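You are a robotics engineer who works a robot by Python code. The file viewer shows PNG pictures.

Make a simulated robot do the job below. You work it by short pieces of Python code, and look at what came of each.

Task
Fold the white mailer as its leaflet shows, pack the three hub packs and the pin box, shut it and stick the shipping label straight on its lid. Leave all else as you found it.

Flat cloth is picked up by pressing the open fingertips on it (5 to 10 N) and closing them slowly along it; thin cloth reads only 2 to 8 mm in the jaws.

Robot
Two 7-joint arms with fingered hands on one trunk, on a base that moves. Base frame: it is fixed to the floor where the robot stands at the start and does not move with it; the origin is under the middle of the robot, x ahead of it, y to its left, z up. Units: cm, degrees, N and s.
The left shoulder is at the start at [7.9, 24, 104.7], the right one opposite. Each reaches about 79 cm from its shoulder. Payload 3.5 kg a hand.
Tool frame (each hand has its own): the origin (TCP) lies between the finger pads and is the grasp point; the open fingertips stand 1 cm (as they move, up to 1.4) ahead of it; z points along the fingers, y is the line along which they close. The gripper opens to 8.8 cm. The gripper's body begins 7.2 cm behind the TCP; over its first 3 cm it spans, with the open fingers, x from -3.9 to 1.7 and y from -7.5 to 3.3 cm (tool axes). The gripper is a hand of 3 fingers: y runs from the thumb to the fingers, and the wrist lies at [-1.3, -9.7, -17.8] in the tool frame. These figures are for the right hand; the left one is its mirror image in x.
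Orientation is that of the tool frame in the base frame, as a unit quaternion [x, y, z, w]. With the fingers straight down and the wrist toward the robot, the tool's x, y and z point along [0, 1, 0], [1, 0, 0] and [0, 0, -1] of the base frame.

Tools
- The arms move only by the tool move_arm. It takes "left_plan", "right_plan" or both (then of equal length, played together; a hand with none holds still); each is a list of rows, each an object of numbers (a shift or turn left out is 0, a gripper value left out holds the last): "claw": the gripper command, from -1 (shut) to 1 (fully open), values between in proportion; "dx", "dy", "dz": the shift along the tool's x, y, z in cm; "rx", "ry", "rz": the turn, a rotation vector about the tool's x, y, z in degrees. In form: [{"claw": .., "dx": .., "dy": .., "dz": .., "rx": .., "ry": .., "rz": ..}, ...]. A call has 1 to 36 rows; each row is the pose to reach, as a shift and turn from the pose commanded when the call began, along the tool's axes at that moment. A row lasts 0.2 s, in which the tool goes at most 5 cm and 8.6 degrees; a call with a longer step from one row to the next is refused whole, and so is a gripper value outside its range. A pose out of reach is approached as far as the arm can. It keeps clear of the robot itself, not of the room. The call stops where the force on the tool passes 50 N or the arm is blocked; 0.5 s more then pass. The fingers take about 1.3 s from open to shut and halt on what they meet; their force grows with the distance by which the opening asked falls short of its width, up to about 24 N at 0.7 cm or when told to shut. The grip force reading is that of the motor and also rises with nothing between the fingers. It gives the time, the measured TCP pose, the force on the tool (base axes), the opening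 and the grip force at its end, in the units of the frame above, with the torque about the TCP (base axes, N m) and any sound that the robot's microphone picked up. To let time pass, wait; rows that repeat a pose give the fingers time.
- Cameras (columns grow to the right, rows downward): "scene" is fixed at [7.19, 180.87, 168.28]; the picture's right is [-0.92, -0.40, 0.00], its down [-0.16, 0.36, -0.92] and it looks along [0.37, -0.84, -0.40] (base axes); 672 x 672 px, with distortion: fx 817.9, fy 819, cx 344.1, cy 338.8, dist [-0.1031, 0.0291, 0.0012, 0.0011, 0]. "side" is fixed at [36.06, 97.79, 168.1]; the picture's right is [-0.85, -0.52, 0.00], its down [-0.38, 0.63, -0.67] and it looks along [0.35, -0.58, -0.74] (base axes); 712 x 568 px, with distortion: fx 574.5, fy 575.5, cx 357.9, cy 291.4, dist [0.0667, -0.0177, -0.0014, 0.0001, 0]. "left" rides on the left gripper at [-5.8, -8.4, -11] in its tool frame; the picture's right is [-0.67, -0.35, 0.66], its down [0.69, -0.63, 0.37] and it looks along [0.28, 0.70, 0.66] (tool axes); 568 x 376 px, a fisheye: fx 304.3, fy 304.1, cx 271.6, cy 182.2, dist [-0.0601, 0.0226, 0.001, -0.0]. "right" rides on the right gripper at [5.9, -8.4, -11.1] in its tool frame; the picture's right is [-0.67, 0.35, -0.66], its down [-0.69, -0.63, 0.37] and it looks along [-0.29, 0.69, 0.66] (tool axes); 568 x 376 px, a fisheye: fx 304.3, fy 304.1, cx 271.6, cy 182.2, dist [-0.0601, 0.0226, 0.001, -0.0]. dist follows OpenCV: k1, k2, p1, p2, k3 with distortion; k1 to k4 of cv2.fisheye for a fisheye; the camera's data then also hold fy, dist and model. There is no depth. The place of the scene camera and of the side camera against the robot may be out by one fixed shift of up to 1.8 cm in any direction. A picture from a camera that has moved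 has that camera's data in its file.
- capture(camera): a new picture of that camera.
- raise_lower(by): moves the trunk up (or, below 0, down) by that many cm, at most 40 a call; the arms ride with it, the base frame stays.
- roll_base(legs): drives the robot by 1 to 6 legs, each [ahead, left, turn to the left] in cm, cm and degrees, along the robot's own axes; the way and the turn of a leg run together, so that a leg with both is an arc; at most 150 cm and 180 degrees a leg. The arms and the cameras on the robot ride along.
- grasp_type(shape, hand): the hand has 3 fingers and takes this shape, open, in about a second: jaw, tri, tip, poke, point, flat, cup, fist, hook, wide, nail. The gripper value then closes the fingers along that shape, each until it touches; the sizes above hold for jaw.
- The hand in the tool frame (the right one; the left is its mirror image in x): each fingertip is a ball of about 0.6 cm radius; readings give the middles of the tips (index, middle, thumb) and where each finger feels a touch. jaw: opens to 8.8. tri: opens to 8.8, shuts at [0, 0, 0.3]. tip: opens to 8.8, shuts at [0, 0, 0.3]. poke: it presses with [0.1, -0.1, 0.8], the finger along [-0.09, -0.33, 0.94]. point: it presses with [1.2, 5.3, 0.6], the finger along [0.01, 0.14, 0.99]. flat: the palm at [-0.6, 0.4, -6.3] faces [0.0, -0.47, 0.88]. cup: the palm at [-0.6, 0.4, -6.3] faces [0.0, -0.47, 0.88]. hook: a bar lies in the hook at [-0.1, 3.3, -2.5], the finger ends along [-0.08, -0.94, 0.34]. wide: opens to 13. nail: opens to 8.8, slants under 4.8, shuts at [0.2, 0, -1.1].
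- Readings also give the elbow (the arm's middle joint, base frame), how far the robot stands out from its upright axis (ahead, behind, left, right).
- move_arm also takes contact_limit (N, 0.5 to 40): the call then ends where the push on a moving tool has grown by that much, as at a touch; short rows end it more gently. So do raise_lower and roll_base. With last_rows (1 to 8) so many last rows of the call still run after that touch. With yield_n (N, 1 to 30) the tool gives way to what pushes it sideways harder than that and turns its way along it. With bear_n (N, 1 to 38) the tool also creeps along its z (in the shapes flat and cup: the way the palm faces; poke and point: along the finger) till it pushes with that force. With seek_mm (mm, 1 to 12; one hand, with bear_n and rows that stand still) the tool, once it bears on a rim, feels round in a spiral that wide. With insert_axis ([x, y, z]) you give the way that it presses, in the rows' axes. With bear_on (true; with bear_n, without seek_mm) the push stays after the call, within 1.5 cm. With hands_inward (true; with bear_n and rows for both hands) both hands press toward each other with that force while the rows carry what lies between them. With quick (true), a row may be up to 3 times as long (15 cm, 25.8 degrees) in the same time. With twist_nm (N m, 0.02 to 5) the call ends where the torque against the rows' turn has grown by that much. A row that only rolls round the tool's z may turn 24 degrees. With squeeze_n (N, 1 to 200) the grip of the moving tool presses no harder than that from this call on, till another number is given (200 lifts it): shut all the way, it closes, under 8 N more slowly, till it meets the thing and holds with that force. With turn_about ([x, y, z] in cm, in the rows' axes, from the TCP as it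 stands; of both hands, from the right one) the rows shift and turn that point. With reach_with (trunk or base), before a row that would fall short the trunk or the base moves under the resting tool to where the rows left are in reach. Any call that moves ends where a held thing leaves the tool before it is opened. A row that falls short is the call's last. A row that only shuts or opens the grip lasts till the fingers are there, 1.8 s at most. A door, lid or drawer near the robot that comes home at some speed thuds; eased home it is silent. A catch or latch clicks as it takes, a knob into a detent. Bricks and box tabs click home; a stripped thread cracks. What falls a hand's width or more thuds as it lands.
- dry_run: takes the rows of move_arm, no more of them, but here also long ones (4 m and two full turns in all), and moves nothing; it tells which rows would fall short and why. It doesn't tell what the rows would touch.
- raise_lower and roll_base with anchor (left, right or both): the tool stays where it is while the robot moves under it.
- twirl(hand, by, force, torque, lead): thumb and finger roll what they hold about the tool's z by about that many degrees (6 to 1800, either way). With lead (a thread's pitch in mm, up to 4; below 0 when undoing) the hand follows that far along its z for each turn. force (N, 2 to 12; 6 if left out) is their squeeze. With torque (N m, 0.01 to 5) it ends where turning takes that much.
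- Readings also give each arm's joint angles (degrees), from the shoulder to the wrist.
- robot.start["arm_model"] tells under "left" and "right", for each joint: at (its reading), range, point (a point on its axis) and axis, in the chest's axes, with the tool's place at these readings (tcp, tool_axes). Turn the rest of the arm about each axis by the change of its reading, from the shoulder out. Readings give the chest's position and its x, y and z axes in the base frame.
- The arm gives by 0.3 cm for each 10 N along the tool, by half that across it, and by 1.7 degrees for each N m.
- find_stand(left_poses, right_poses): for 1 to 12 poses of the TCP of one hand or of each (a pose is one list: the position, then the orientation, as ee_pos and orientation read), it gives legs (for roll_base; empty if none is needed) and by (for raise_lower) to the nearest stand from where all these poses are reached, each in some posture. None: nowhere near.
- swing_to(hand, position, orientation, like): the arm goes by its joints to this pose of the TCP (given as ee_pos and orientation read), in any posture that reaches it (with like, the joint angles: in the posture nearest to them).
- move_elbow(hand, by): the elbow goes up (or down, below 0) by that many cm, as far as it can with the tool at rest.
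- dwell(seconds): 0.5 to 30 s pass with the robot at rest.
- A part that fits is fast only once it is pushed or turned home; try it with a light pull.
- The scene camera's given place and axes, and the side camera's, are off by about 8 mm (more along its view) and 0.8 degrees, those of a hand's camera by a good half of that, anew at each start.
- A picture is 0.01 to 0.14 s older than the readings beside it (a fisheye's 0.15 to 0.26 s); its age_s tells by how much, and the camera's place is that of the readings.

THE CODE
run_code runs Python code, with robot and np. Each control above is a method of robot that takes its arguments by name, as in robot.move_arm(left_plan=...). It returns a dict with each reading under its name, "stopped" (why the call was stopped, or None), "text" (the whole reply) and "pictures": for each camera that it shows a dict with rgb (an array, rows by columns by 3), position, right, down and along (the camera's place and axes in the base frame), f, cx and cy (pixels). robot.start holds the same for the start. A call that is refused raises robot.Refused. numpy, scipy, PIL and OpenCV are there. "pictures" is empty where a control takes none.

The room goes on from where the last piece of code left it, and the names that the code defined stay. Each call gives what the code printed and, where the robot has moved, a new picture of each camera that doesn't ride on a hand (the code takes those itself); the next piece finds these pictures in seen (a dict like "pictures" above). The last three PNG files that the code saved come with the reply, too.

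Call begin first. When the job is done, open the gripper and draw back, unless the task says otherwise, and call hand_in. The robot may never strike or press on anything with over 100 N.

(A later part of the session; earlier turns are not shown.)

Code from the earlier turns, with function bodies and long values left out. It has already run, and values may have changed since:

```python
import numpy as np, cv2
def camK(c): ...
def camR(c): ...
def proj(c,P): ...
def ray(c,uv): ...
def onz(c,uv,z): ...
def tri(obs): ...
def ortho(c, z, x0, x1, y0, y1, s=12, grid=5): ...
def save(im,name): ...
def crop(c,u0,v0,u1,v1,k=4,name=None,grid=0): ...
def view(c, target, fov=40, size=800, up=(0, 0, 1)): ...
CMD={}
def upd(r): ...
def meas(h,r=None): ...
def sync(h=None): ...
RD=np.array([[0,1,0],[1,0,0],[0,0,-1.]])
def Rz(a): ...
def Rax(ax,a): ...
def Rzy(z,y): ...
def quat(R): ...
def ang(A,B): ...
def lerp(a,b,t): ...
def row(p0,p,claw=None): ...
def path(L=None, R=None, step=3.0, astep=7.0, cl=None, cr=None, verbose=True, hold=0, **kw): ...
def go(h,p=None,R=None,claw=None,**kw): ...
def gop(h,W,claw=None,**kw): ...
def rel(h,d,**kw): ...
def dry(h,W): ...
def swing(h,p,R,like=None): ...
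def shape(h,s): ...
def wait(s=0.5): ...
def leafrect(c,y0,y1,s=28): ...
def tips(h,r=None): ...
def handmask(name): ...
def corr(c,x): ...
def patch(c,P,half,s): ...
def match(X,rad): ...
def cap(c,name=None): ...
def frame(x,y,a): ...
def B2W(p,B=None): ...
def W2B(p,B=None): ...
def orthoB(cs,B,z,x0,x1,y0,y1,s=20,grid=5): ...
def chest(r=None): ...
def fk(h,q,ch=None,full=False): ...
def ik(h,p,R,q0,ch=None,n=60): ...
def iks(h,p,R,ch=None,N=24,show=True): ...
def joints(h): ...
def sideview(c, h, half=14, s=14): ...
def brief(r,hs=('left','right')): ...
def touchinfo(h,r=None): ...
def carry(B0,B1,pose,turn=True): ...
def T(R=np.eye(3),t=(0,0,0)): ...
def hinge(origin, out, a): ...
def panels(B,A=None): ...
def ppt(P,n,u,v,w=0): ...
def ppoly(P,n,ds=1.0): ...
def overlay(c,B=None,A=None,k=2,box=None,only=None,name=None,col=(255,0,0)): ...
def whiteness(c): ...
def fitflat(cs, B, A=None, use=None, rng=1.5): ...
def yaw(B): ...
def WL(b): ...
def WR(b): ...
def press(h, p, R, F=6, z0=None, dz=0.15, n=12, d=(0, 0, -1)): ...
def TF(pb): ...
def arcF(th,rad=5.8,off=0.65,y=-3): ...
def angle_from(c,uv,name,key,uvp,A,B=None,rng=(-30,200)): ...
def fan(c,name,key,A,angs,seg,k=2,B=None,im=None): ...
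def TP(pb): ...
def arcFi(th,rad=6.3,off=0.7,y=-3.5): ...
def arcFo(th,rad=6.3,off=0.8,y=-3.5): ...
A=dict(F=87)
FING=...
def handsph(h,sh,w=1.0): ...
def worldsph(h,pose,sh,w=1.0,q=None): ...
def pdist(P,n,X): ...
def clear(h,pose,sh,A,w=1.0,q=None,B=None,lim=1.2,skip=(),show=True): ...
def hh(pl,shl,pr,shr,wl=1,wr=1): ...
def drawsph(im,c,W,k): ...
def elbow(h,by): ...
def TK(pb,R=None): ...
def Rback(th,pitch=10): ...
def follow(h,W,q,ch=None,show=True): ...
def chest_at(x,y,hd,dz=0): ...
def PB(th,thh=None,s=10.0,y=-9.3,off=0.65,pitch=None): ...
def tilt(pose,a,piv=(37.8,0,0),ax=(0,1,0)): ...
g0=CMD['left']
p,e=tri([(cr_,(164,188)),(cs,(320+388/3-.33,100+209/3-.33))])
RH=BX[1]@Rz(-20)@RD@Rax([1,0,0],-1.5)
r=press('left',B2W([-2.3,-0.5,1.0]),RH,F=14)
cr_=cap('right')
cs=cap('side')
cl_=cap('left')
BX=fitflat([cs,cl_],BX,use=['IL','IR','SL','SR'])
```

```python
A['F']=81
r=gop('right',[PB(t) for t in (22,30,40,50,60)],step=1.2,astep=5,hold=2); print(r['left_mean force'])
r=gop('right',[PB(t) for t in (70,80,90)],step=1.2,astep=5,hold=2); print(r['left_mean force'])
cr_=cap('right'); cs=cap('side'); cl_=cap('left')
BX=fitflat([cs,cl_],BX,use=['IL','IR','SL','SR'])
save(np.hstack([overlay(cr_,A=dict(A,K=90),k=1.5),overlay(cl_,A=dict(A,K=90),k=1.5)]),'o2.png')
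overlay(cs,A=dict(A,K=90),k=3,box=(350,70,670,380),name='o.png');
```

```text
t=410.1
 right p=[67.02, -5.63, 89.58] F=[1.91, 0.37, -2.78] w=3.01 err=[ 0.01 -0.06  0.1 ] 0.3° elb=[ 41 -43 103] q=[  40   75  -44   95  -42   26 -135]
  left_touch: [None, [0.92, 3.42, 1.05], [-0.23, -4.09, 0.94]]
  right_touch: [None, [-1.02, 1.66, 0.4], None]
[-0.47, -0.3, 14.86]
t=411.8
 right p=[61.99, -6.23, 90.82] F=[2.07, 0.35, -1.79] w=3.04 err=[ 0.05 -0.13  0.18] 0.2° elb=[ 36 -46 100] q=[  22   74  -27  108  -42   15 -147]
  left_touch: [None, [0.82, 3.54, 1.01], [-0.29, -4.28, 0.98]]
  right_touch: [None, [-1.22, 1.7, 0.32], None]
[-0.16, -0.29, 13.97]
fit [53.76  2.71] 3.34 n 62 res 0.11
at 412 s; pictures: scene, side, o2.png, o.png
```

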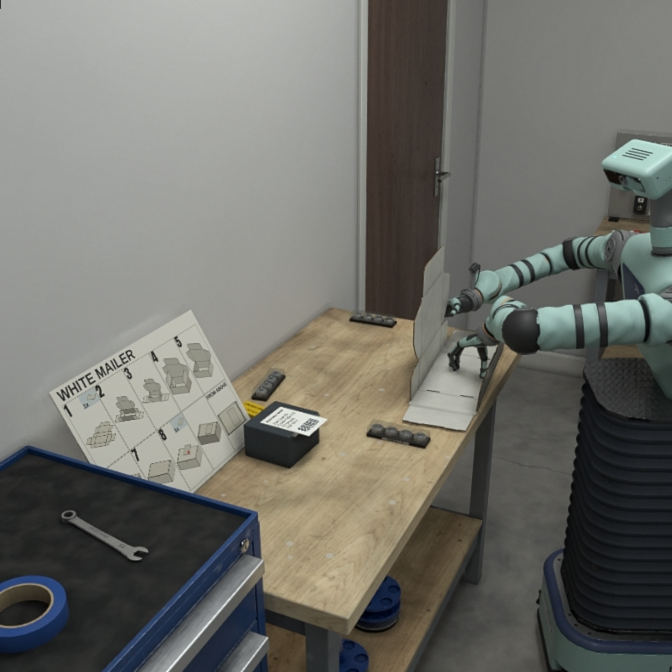

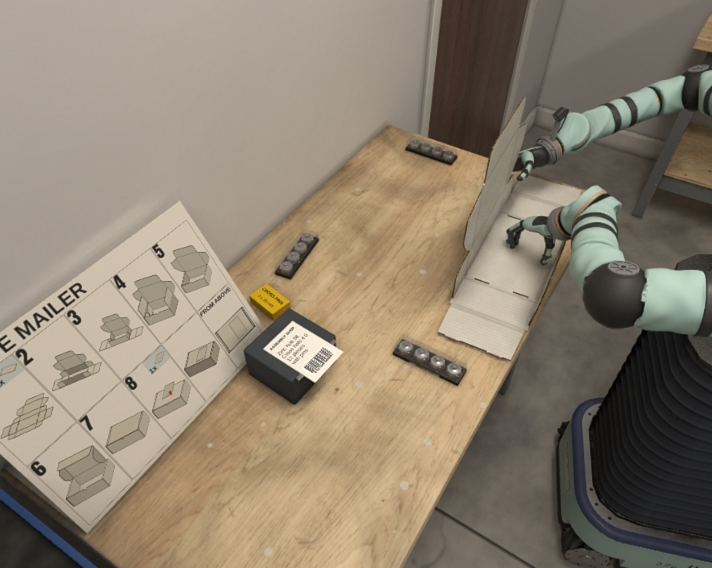

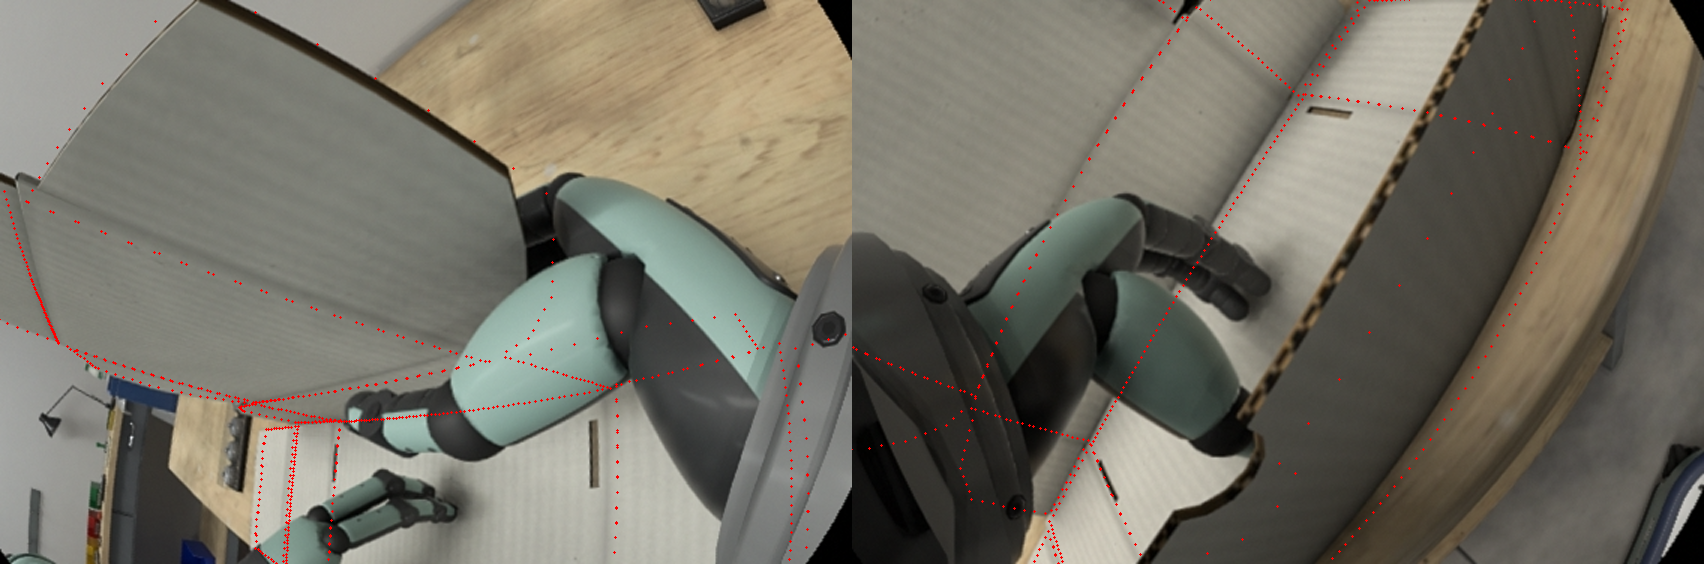

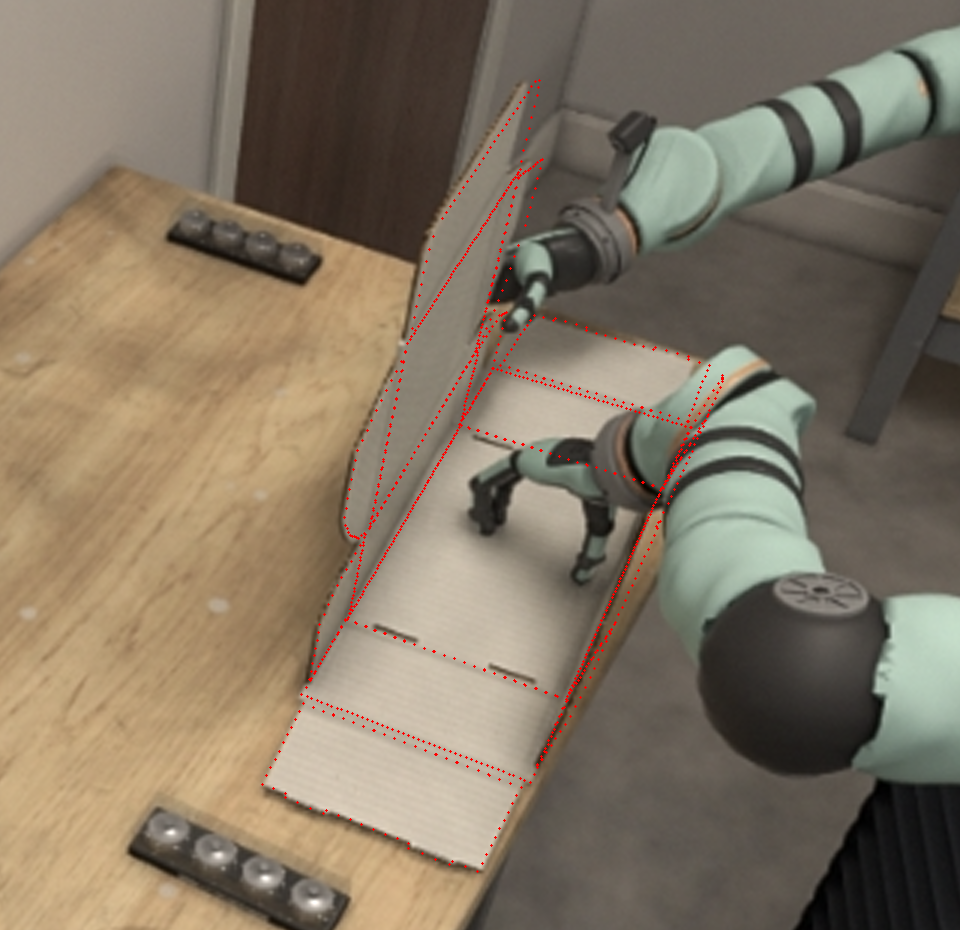

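```python
lib6=r'''
SLOTS=[(4.08,11.2),(-4.08,11.2),(4.08,-11.2),(-4.08,-11.2)]
def slotfind(c,B,i,rng=1.3,s=20):
    sx,sy=SLOTS[i]; hx,hy=2.1+rng,0.7+rng
    Xg,Yg=np.meshgrid(np.arange(-hx,hx,1/s),np.arange(-hy,hy,1/s),indexing='ij')
    uv=proj(c,B2W(np.stack([Xg+sx,Yg+sy,np.full_like(Xg,0.27)],-1),B)).astype(np.float32)
    im=cv2.remap(c['rgb'][...,2].astype(np.float32),uv[...,0],uv[...,1],cv2.INTER_CUBIC,borderMode=cv2.BORDER_REPLICATE)
    a,b=np.meshgrid(np.arange(-2.1,2.1,1/s),np.arange(-.7,.7,1/s),indexing='ij')
    t=cv2.GaussianBlur(1-((abs(a)<1.58)&(abs(b)<0.22)).astype(np.float32),(0,0),1.5)
    Rm=cv2.matchTemplate(im,t,cv2.TM_CCOEFF_NORMED); k=np.unravel_index(Rm.argmax(),Rm.shape)
    return Rm.max(),np.array([sx+k[0]/s-rng,sy+k[1]/s-rng])
def fitslots(cs,B,rng=1.3,thr=0.8,verbose=True):
    for it in range(2):
        src=[];dst=[];who=[]
        for c in cs:
            for i in range(4):
                sc,p=slotfind(c,B,i,rng if it==0 else 0.6)
                if sc>thr: src.append(SLOTS[i]); dst.append(p); who.append(c['name'][0]+str(i))
        if len(set(src))<2: print('too few slots',who); return B
        src=np.array(src);dst=np.array(dst); a=src-src.mean(0); b=dst-dst.mean(0)
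        th=np.degrees(np.arctan2((a[:,0]*b[:,1]-a[:,1]*b[:,0]).sum(),(a*b).sum())); R2=Rz(th)[:2,:2]; t=dst.mean(0)-R2@src.mean(0)
        e=dst-(src@R2.T+t); B=(B2W([t[0],t[1],0],B),B[1]@Rz(th))
    if verbose: print('slots',B[0][:2].round(2),round(yaw(B),2),who,'maxres %.2f'%np.abs(e).max())
    return B
def look(A_=None,fit=True,box=(350,70,670,380),k=3,**kw):
    global cr_,cl_,cs,BX
    cr_=cap('right'); cl_=cap('left'); cs=cap('side'); A_=A_ or A
    if fit: BX=fitslots([cs,cl_,cr_],BX,**kw)
    save(np.hstack([overlay(cl_,A=A_,k=1.5),overlay(cr_,A=A_,k=1.5)]),'o2.png')
    overlay(cs,A=A_,k=k,box=box,name='o.png')
'''
open('lib6.py','w').write(lib6); exec(lib6)
BX=fitslots([cs,cl_,cr_],frame(54.3,2.8,5))
hold=meas('left')
for t in (100,110,120): print(t,end=' '); clear('left',hold,'jaw',dict(A,K=t,D=5),w=0.7,q=joints('left'),skip=('B','table'),lim=3); clear('right',PB(t),'jaw',dict(A,K=t),w=0.35,skip=('K','D','WR','KR'),lim=2)
r=gop('right',[PB(t) for t in (100,110,116)],step=1.0,astep=5,hold=2); print(r['left_mean force'])
for i in range(4): r=wait(2); print(r['right_mean force'])
look(dict(A,K=112))
```

```text
slots [54.2   3.09] 4.64 ['s0', 's1', 'l0', 'l2', 'r0', 'r2'] maxres 0.19
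100 left {'F:t1': 2.0, 'F:t2': 1.6, 'F:flange': 2.6}
right {}
110 left {'F:t1': 2.0, 'F:t2': 1.6, 'F:flange': 2.6, 'K:m1': 2.2, 'K:m2': 2.2, 'D:m1': 2.6, 'D:m2': 2.9, 'D:palm': 2.9}
right {}
120 left {'F:t1': 2.0, 'F:t2': 1.6, 'F:flange': 2.6, 'K:i1': 2.5, 'K:i2': 2.9, 'K:m1': 1.1, 'K:m2': 1.2, 'K:palm': 2.9, 'D:i1': 1.6, 'D:m1': 1.1, 'D:m2': 1.9, 'D:palm': 1.0, 'D:flange': 1.8, 'D:wrist': 1.3, 'D:fore': 2.0, 'U:flange': 2.0, 'U:wrist': 0.3, 'U:fore': 0.9}
right {}
t=413.8
 right p=[56.81, -6.55, 89.46] F=[2.76, -1.15, 0.27] w=3.05 err=[-0.03 -0.12  0.  ] 0.3° elb=[ 30 -46  95] q=[   5   63  -14  117  -54   12 -155]
  left_touch: [None, [0.66, 3.66, 1.02], [-0.22, -4.14, 0.96]]
  right_touch: [None, [-1.17, 1.91, 0.35], None]
[0.63, 0.22, 13.06]
[2.58, -0.7, 0.38]
[2.08, -0.75, 0.52]
[2.05, -0.74, 0.25]
[1.97, -0.89, 0.34]
slots [54.18  3.07] 4.4 ['s1', 'l2'] maxres 0.02
at 422 s; pictures: scene, side, o2.png, o.png
```

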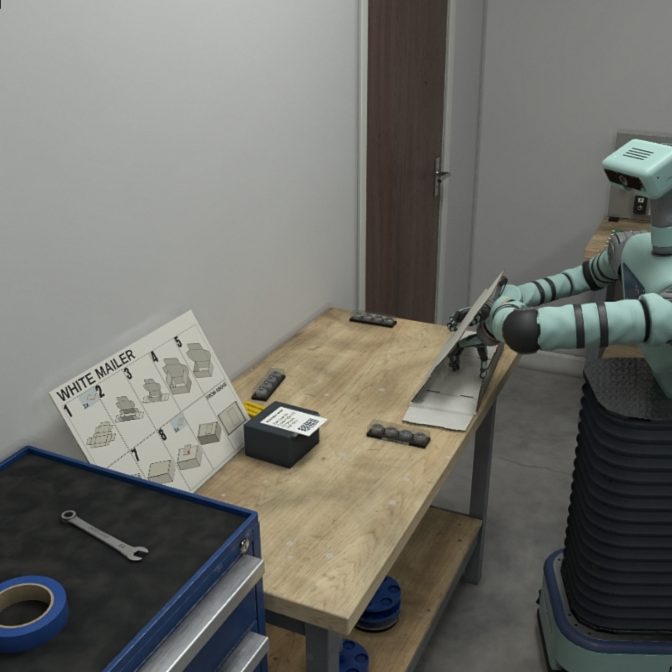

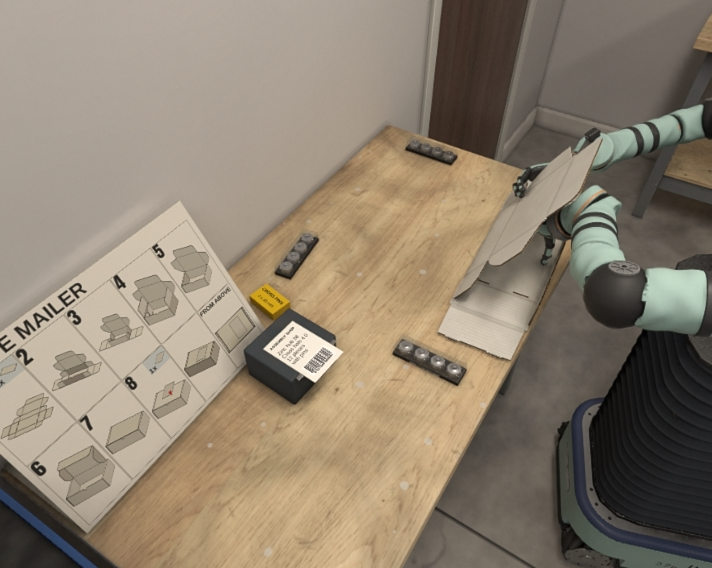

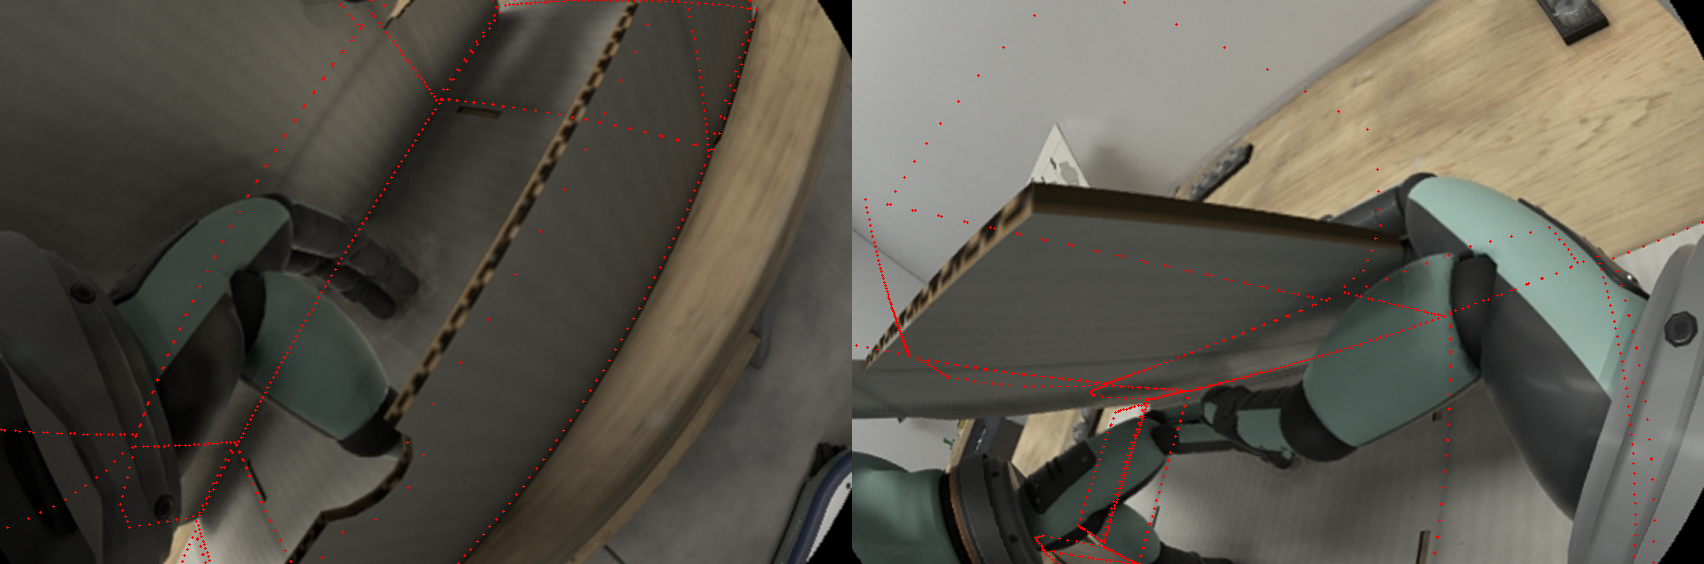

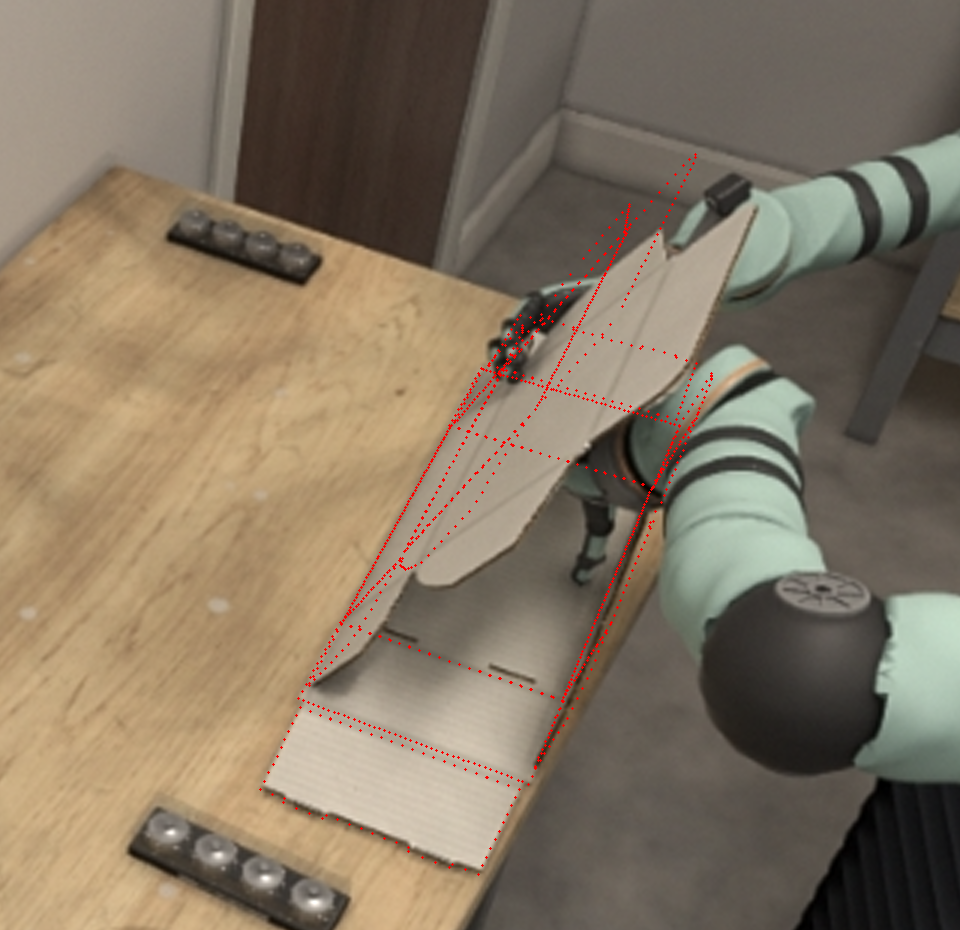

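```python
r=gop('right',[PB(t) for t in (110,100,90,80,74)],step=1.0,astep=5,hold=3)
A['K']=85; A['F']=84
look()
```

```text
t=424.4
 right p=[63.9, -5.9, 90.4] F=[-0.28, 0.25, -0.06] w=3.08 err=[-0.17  0.01  0.05] 0.3° elb=[ 38 -45 102] q=[  29   76  -34  105  -48   18 -132]
  left_touch: [None, [0.67, 3.64, 0.98], [-0.42, -4.17, 0.85]]
slots [54.12  3.11] 4.41 ['s0', 's1', 'l0', 'l2', 'r0', 'r2'] maxres 0.10
at 424 s; pictures: scene, side, o2.png, o.png
```

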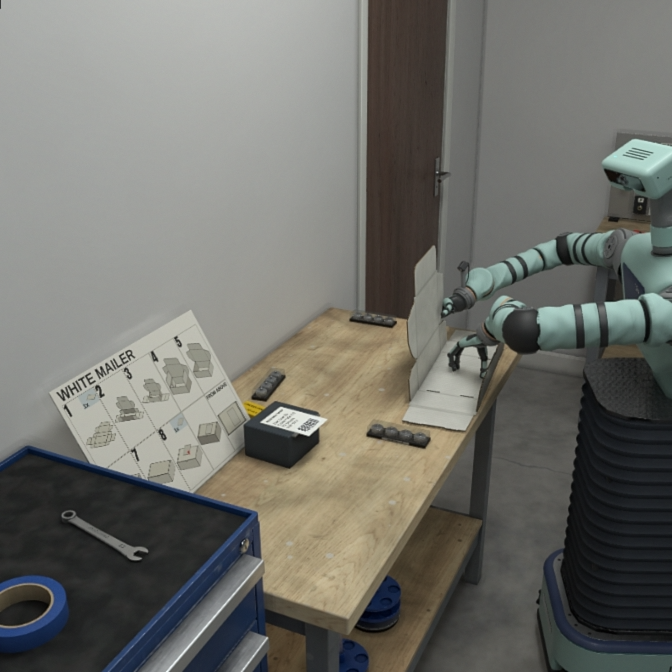

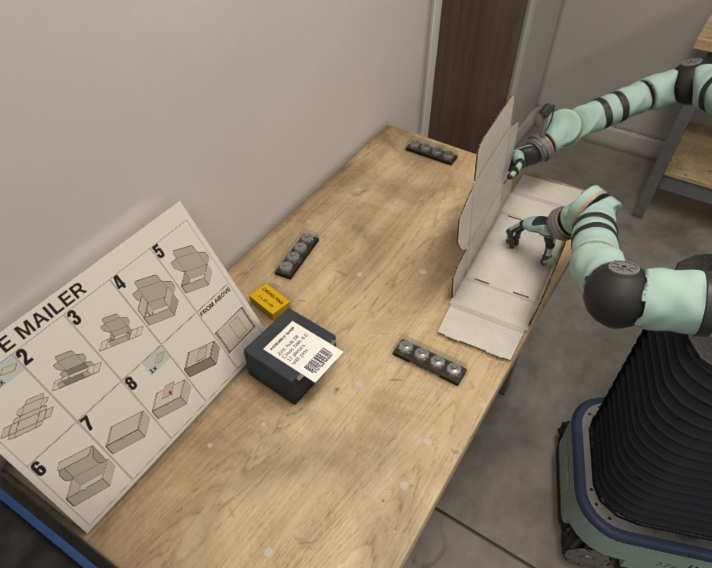

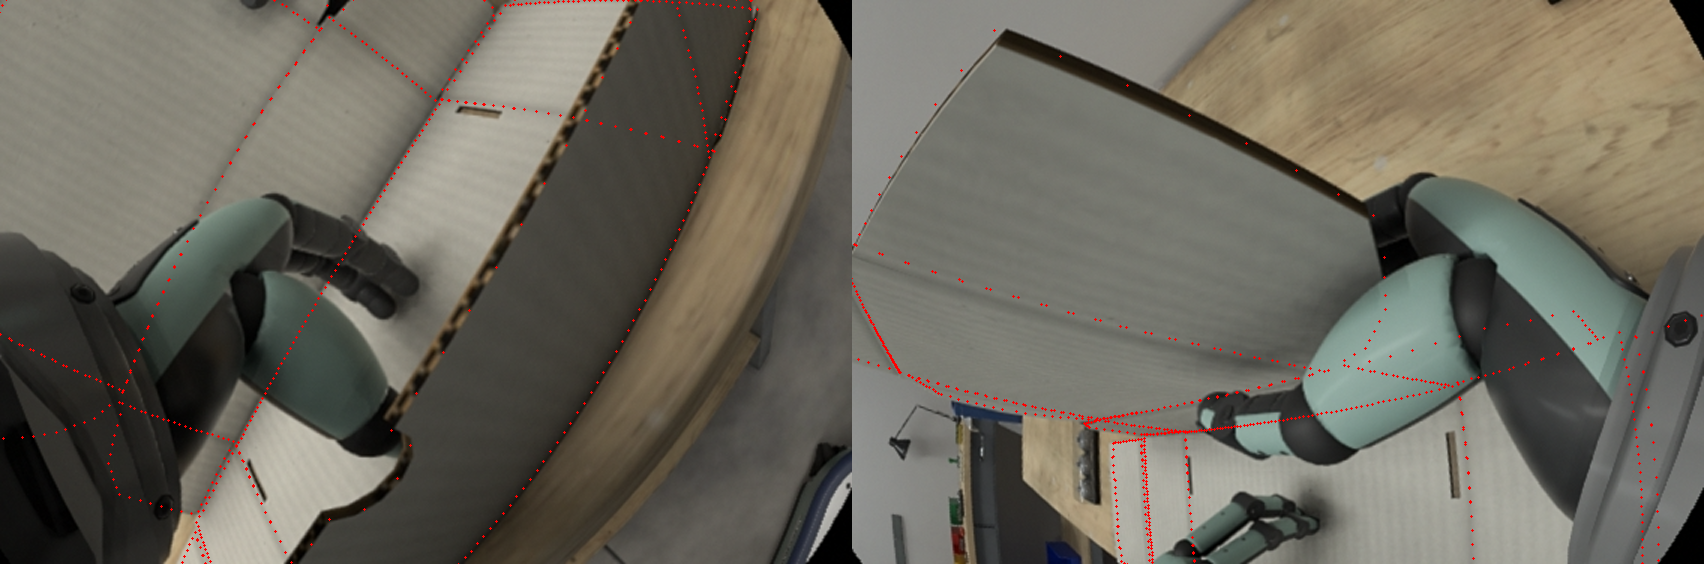

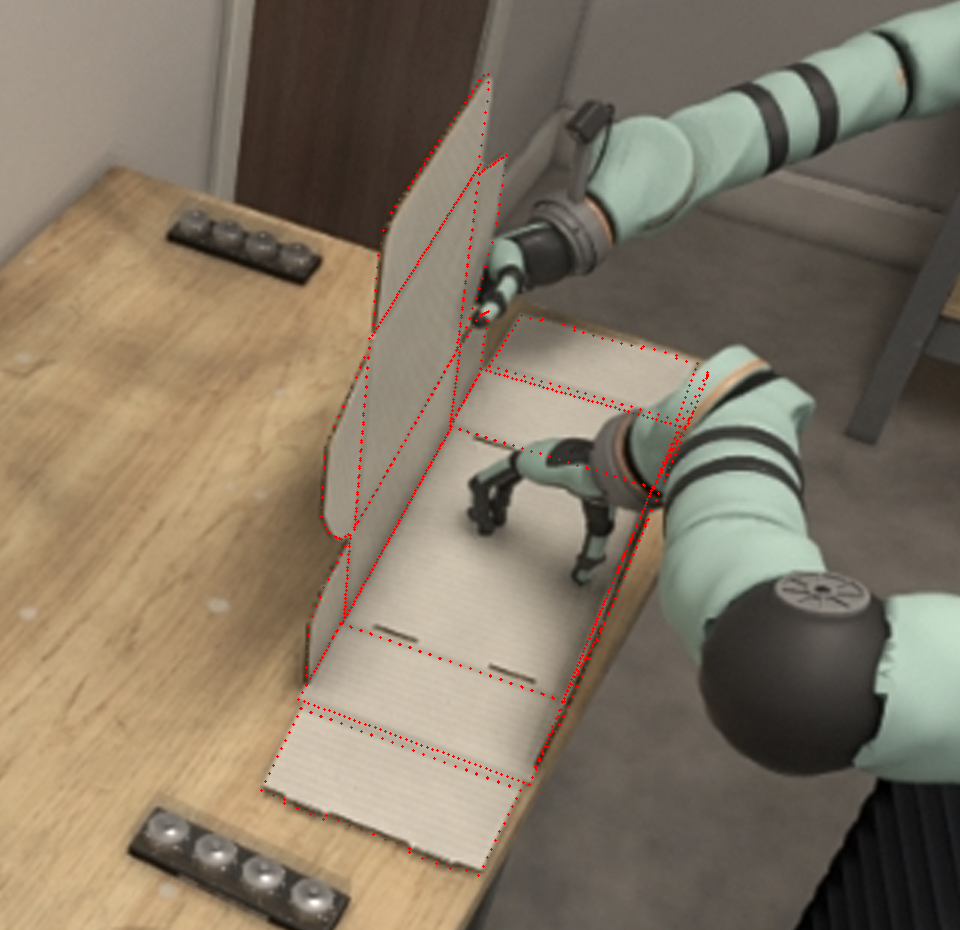

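```python
r=gop('right',[PB(t) for t in (85,100,110,118)],step=1.0,astep=5,hold=2); print(r['left_mean force'])
for i in range(3): r=wait(8); print(r['right_mean force'],r['left_mean force'])
r=gop('right',[PB(t) for t in (110,100,90,78)],step=1.0,astep=5,hold=3)
A['K']=89
look()
```

```text
t=427.1
 right p=[56.38, -6.41, 89.43] F=[1.75, -0.83, 0.21] w=3.18 err=[-0.01  0.04  0.15] 0.3° elb=[ 30 -46  94] q=[   4   62  -14  118  -56   12 -155]
  left_touch: [None, [0.72, 3.6, 1.01], [-0.29, -4.24, 0.89]]
  right_touch: [None, [-1.23, 1.89, 0.44], None]
[0.94, 0.34, 12.9]
[1.42, -0.1, 0.7] [1.03, -0.22, 12.85]
[1.08, -0.17, 0.97] [0.9, -0.23, 12.81]
[1.1, -0.04, 0.95] [0.9, -0.24, 12.96]
t=453.7
 right p=[63.21, -5.89, 90.6] F=[-0.48, -0.5, -0.39] w=3.11 err=[-0.11  0.02  0.1 ] 0.4° elb=[ 37 -45 101] q=[  27   75  -31  107  -50   16 -132]
  left_touch: [None, [0.73, 3.6, 0.99], [-0.22, -4.18, 0.75]]
slots [54.14  2.99] 4.44 ['s0', 's1', 'l0', 'l2', 'r0', 'r2'] maxres 0.36
at 454 s; pictures: scene, side, o2.png, o.png
```

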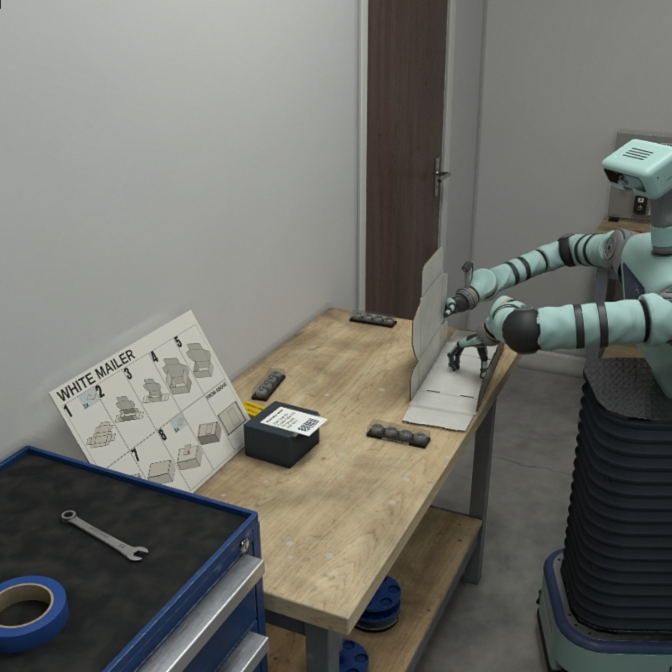

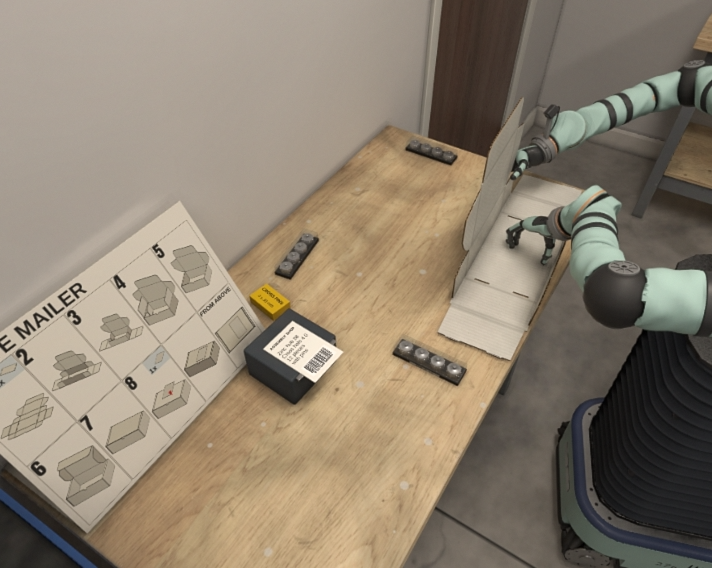

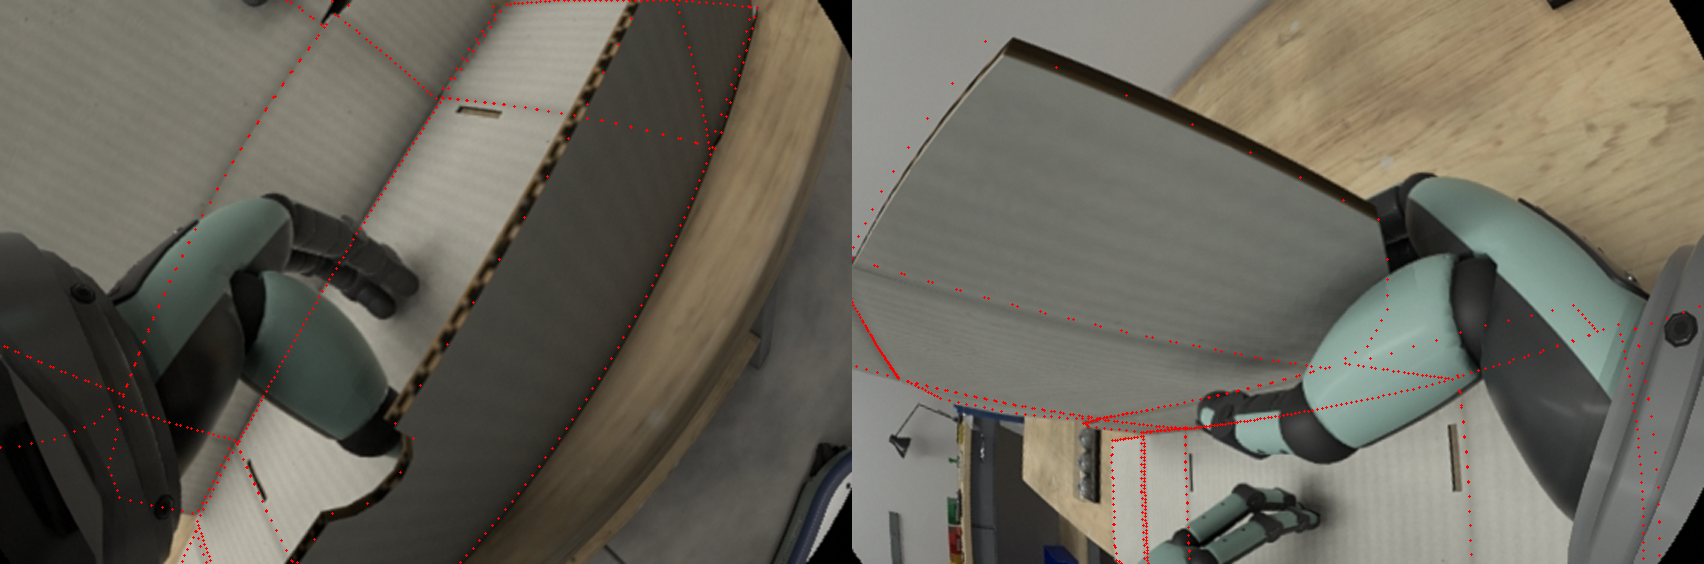

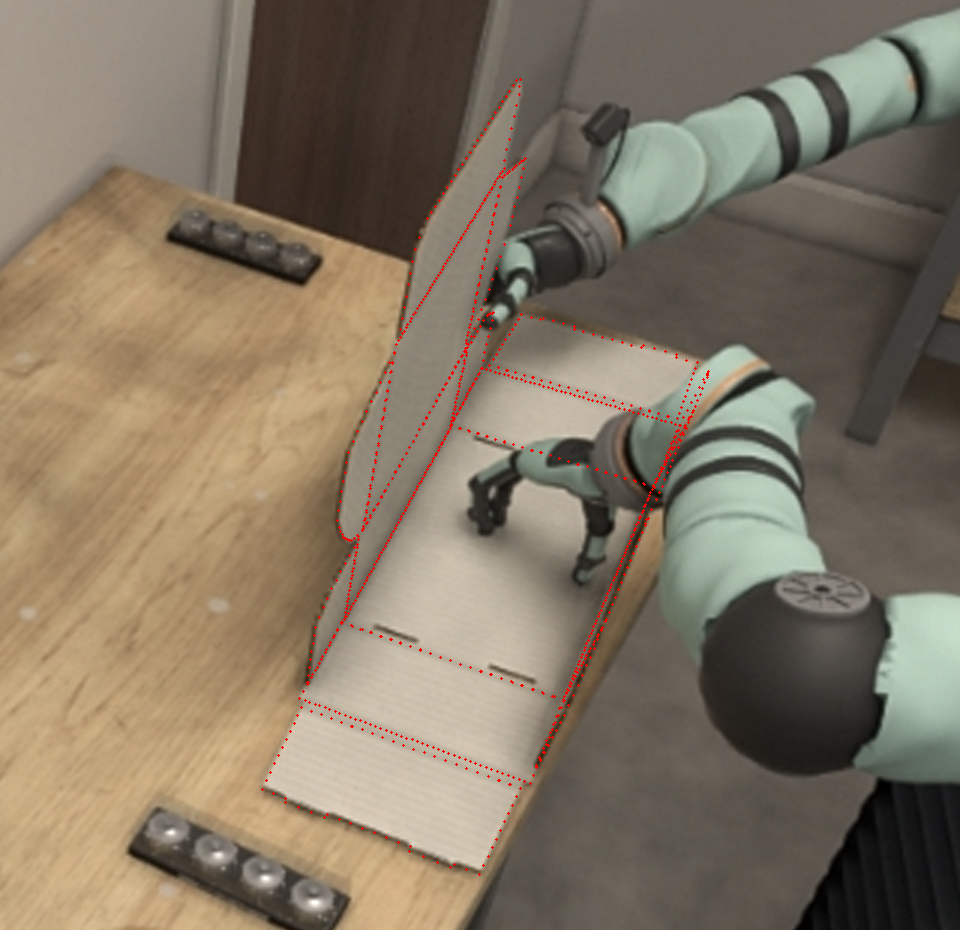

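```python
BX=frame(54.13,3.09,4.42)
p=CMD['right'][0]
gop('right',[(p+BX[1]@[-0.7,-11,0],None),(p+BX[1]@[-6,-19,8],None)],step=2)
go('left',CMD['left'][0]+[0,0,1.8],verbose=False)
RH=BX[1]@Rz(-75)@RD@Rax([1,0,0],-1.8)
hold=(B2W([1.0,3.5,1.0]),RH)
clear('left',hold,'jaw',dict(A,F=110,FR=120,KR=120),skip=('B','table'),lim=3)
gop('left',[(B2W([0,1,3]),CMD['left'][1]),(hold[0]+[0,0,1.5],RH)],step=2,verbose=False)
go('left',claw=0.9,hold=1,verbose=False)
r=press('left',hold[0],RH,F=12); print(W2B(tips('left')))
RS=BX[1]@Rz(90)@RD
tipM=np.array([-0.9,8.9,-1.6]); tipI=np.array([1.0,8.15,-2.05])
pS=B2W([-10,-17,14])-RS@tipM
o=iks('right',pS,RS)
```

```text
t=456.9
 right p=[58.9, -25.35, 98.51] F=[0.2, -0.1, 0.4] w=3.1 err=[ 0.1  -0.03  0.01] 0.3° elb=[ 24 -52 106] q=[ -25   78   28  103  -42   52 -156]
  left_touch: [None, [0.73, 3.58, 0.98], [-0.32, -4.18, 0.88]]
STOPPED: stopped in row 1 (left hand): the held thing left the tool; the commanded pose is now the measured one
left {'SL:t2': 2.9}
t=467.1
 left p=[54.95, 6.69, 81.11] F=[2.53, 2.44, 14.71] w=7.8 err=[0.09 0.03 0.74] 0.4° elb=[ 32  36 105] q=[ 88  27 -80  77 114 -51 -18]
  left_touch: [None, [0.69, 5.05, 0.91], [-0.33, -5.39, 0.62]]
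[[ 1.75151215 -1.06789591  0.82269734]
 [ 3.27798412 -1.05107813  0.95115157]
 [-0.13315926  8.29528645  0.79568471]]
[-18.  78.  36. 128. -92.  91. 104.] margin 16 elbow [ 26. -51. 105.] wrist [ 47. -33. 110.]
[-18.  77.  36. 128. 141. -91. -22.] margin 16 elbow [ 26. -51. 105.] wrist [ 47. -33. 110.]
[127.  15. 126. 131.  35. 124. -49.] margin 13 elbow [ 46.  -7. 123.] wrist [ 47. -33. 110.]
[ 123.   12.  123.  131.  -51. -133. -138.] margin 13 elbow [ 46.  -6. 120.] wrist [ 47. -33. 110.]
[ 45. 129. -58. 131. -38.  50.  79.] margin 13 elbow [ 27. -46. 126.] wrist [ 47. -33. 110.]
[ 85. 126. -91. 132. -58.  58.  91.] margin 12 elbow [ 26. -49. 121.] wrist [ 47. -33. 110.]
[ 15. 140. -38. 130.  -9.  46.  55.] margin 7 elbow [ 29. -40. 131.] wrist [ 47. -33. 110.]
at 467 s; pictures: scene, side
```

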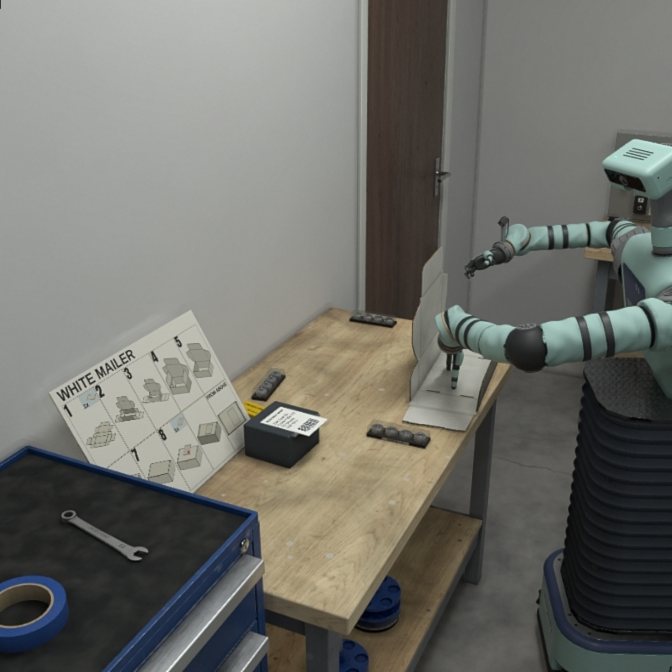

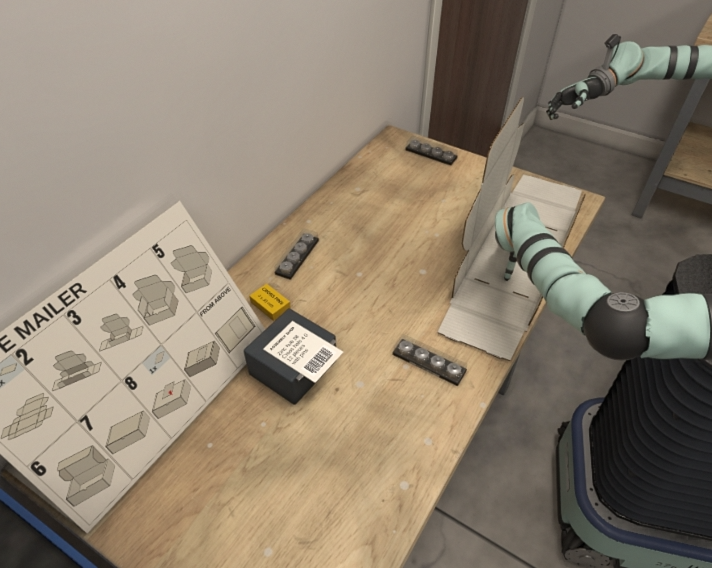

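```python
def lift(h,d,**kw):
    t=CMD[h][0]+np.array(d,float); R=CMD[h][1]
    for i in range(3):
        r=go(h,t,R,verbose=False,**kw)
        if not r['stopped'] or 'left the tool' not in r['stopped']: break
    return r
BX=fitslots([cap('side'),cap('left')],BX)
def side(h): return 1 if h=='left' else -1
def RSf(h,yw=90,pitch=0): return BX[1]@Rz(-side(h)*yw)@Rax([0,1,0],pitch)@RD
def mir(h,v): return np.array(v,float)*[-side(h),1,1]
def earpose(h,back,a,rad=5.8,z=4.3,off=0.75,yw=90):
    # the finger next to the ear's outer face; a = fold angle
    sg=side(h); fb=1 if back else -1; t=np.radians(a); R=RSf(h,yw)
    u=np.array([-fb*np.sin(t),sg*np.cos(t),0]); nout=np.array([fb*np.cos(t),sg*np.sin(t),0])
    hg=np.array([fb*7.7,sg*11.52,z])
    c=[mir(h,tipI),mir(h,tipM)]; cb=[BX[1].T@R@v for v in c]
    k=int(np.argmin([v@nout for v in cb])); lead=cb[k]@nout
    ref=cb[0] if back else cb[1]
    tcp=hg+u*(rad-ref@u)+nout*(off-lead); tcp[2]=z-ref[2]
    return (B2W(tcp),R)
for q0 in ([-18,77,36,128,141,-91,-22],[-18,78,36,128,-92,91,104]):
    follow('right',[(pS,RS),earpose('right',0,-10),earpose('right',0,60),earpose('right',0,120),earpose('right',1,120),earpose('right',1,60),earpose('right',1,-10)],q0); print()
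for back in (0,1):
    for a in (-10,0,30,60,90,120):
        p=earpose('right',back,a); print(back,a,hh(meas('left'),'jaw',p,'flat'),end=' '); clear('right',p,'flat',dict(A,F=89,**{['FR','KR'][back]:max(a,0)}),lim=0.6)
```

```text
slots [54.13  3.15] 4.3 ['s0', 's1', 's3', 'l1', 'l2', 'l3'] maxres 0.29
   [-18.  77.  36. 128. 141. -91. -22.] err 0.0 mg 16 elb [ 26. -51. 105.]
   [-14.  69.  18. 124. 125. -84. -32.] err 0.0 mg 20 elb [ 25. -50. 100.]
   [  5.  72.   3. 114. 126. -84. -31.] err 0.0 mg 30 elb [ 31. -48. 100.]
   [ 17.  70.  -9. 116. 119. -81. -23.] err 0.0 mg 28 elb [ 35. -46.  99.]
   [ 27.  66. -14. 102. 122. -87. -27.] err 0.0 mg 42 elb [ 38. -43.  98.]
   [ 25.  67.  -9.  95. 127. -92. -33.] err 0.0 mg 37 elb [ 37. -44.  98.]
   [  38.   62.  -12.   75.  129. -102.  -38.] err 0.0 mg 35 elb [ 41. -40.  98.]

   [-20.  79.  37. 128. -91.  89. 104.] err 0.0 mg 16 elb [ 26. -51. 106.]
   [-18.  77.  16. 124. -95.  74. 101.] err 0.0 mg 20 elb [ 26. -51. 104.]
   [  5.  83.  -5. 114. -90.  71. 101.] err 0.0 mg 30 elb [ 32. -49. 105.]
   [ 21.  80. -19. 116. -96.  68. 113.] err 0.0 mg 28 elb [ 36. -47. 103.]
   [ 34.  77. -28. 102. -94.  73. 105.] err 0.0 mg 42 elb [ 39. -44. 103.]
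   [ 33.  81. -29.  96. -86.  74.  94.] err 0.0 mg 48 elb [ 38. -45. 105.]
   [ 47.  75. -39.  75. -87.  83.  81.] err 0.0 mg 69 elb [ 42. -42. 104.]

0 -10 (18.3, 'i1', 'm2') right {}
0 0 (17.9, 'i1', 'm2') right {'FR:m2': -0.1}
0 30 (16.2, 'i2', 'm2') right {'FR:m2': -0.0}
0 60 (13.5, 'm1', 'm2') right {'FR:m2': 0.0}
0 90 (10.5, 'm1', 'm2') right {'FR:m2': 0.1}
0 120 (8.1, 'i2', 'm2') right {'FR:i2': 0.1, 'FR:m2': 0.4}
1 -10 (15.1, 'm1', 'i2') right {}
1 0 (15.0, 'm1', 'i2') right {'KR:i1': 0.1, 'KR:i2': -0.1}
1 30 (13.6, 'm1', 'm2') right {'KR:i2': -0.0}
1 60 (11.3, 'm1', 'm2') right {'KR:i2': -0.0, 'KR:m2': 0.3}
1 90 (9.2, 'm1', 'm2') right {'KR:m2': 0.1}
1 120 (6.8, 'm1', 'm2') right {'KR:m2': 0.1}
at 467 s; pictures: none, as the robot has not moved
```

```python
go('right',(56,-36,103))
swing('right',(54,-30,102),RS,like=[-5,90,20,115,-90,90,100])
shape('right','flat'); r=wait(0.7); print(r['right_fingertips'])
def wallF(h,th,y=-8.0,rad=6.0,off=0.7):
    t=np.radians(th); R=RSf(h)
    return (B2W([-7.7-rad*np.cos(t)-off*np.sin(t),y,0.14+rad*np.sin(t)-off*np.cos(t)])-R@mir(h,tipM),R)
for th in (70,90,110): clear('right',wallF('right',th),'flat',dict(A,F=max(th,84)),lim=0.8)
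p=wallF('right',68)
gop('right',[(p[0]+[0,-3,9],p[1]),p],step=2)
r=gop('right',[wallF('right',t) for t in (80,95,111)],step=1,hold=2)
c1=cap('left'); r=wait(10); print(r['right_mean force'])
r=gop('right',[wallF('right',t) for t in (95,70)],step=1,hold=2)
c2=cap('left')
save(np.hstack([fan(c1,'F','F',{},[104,108,112,116],[(7.8,-11),(7.8,11)],k=1.5),fan(c2,'F','F',{},[84,87,90,93],[(7.8,-11),(7.8,11)],k=1.5)]),'o.png')
```

```text
t=468.5
 right p=[55.72, -36.34, 102.98] F=[-0.9, 0.8, -0.6] w=3.1 err=[-0.28 -0.34 -0.02] 0.3° elb=[ 21 -52 106] q=[ -35   73   46   91  -50   79 -164]
  left_touch: [None, [0.67, 4.95, 0.96], [-0.3, -5.47, 0.61]]
t=472.4
 right p=[53.95, -30.1, 101.98] F=[-0.1, -0.3, 0.0] w=3.1 err=[0. 0. 0.] 0.0° elb=[ 30 -50 113] q=[-16  94  42  99 -82 106  83]
  left_touch: [None, [0.73, 4.99, 1.01], [-0.3, -5.22, 0.7]]
 joints [-16.3, 94.0, 41.9, 99.0, -82.4, 106.0, 83.1] elbow [29.99, -49.89, 112.96]
right flat [[0.85, 7.94, -1.79], [-0.93, 8.29, -0.94], [3.83, 4.41, -3.78]] None
[[0.97, 8.1, -2.11], [-0.8, 8.89, -1.54], [3.3, 4.83, -3.97]]
right {}
right {'F:m1': 0.4, 'F:m2': -0.1}
right {'F:m2': 0.0}
t=478.2
 right p=[44.23, -14.85, 83.93] F=[-0.1, 0.3, 0.6] w=0.0 err=[ 0.29 -0.28  0.04] 0.3° elb=[ 31 -49 105] q=[   3   83   -6  134 -101   63  126]
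  left_touch: [None, [0.67, 5.0, 0.95], [-0.31, -5.21, 0.67]]
t=480.3
 right p=[48.49, -14.39, 84.46] F=[-2.14, -0.19, -0.25] w=0.0 err=[ 0.17 -0.15  0.02] 0.3° elb=[ 34 -47 104] q=[ 15  81 -12 126 -99  68 121]
  left_touch: [None, [0.69, 5.02, 0.99], [-0.3, -5.18, 0.77]]
  right_touch: [None, [-1.29, 8.8, -1.61], None]
[-1.52, -0.24, -0.01]
t=492.3
 right p=[44.23, -14.55, 83.94] F=[0.02, 0.32, -0.01] w=0.0 err=[ 0.11  0.   -0.05] 0.2° elb=[ 32 -49 105] q=[   5   83   -7  134 -102   63  127]
  left_touch: [None, [0.73, 4.96, 0.99], [-0.35, -5.23, 0.7]]
at 492 s; pictures: scene, side, o.png
```

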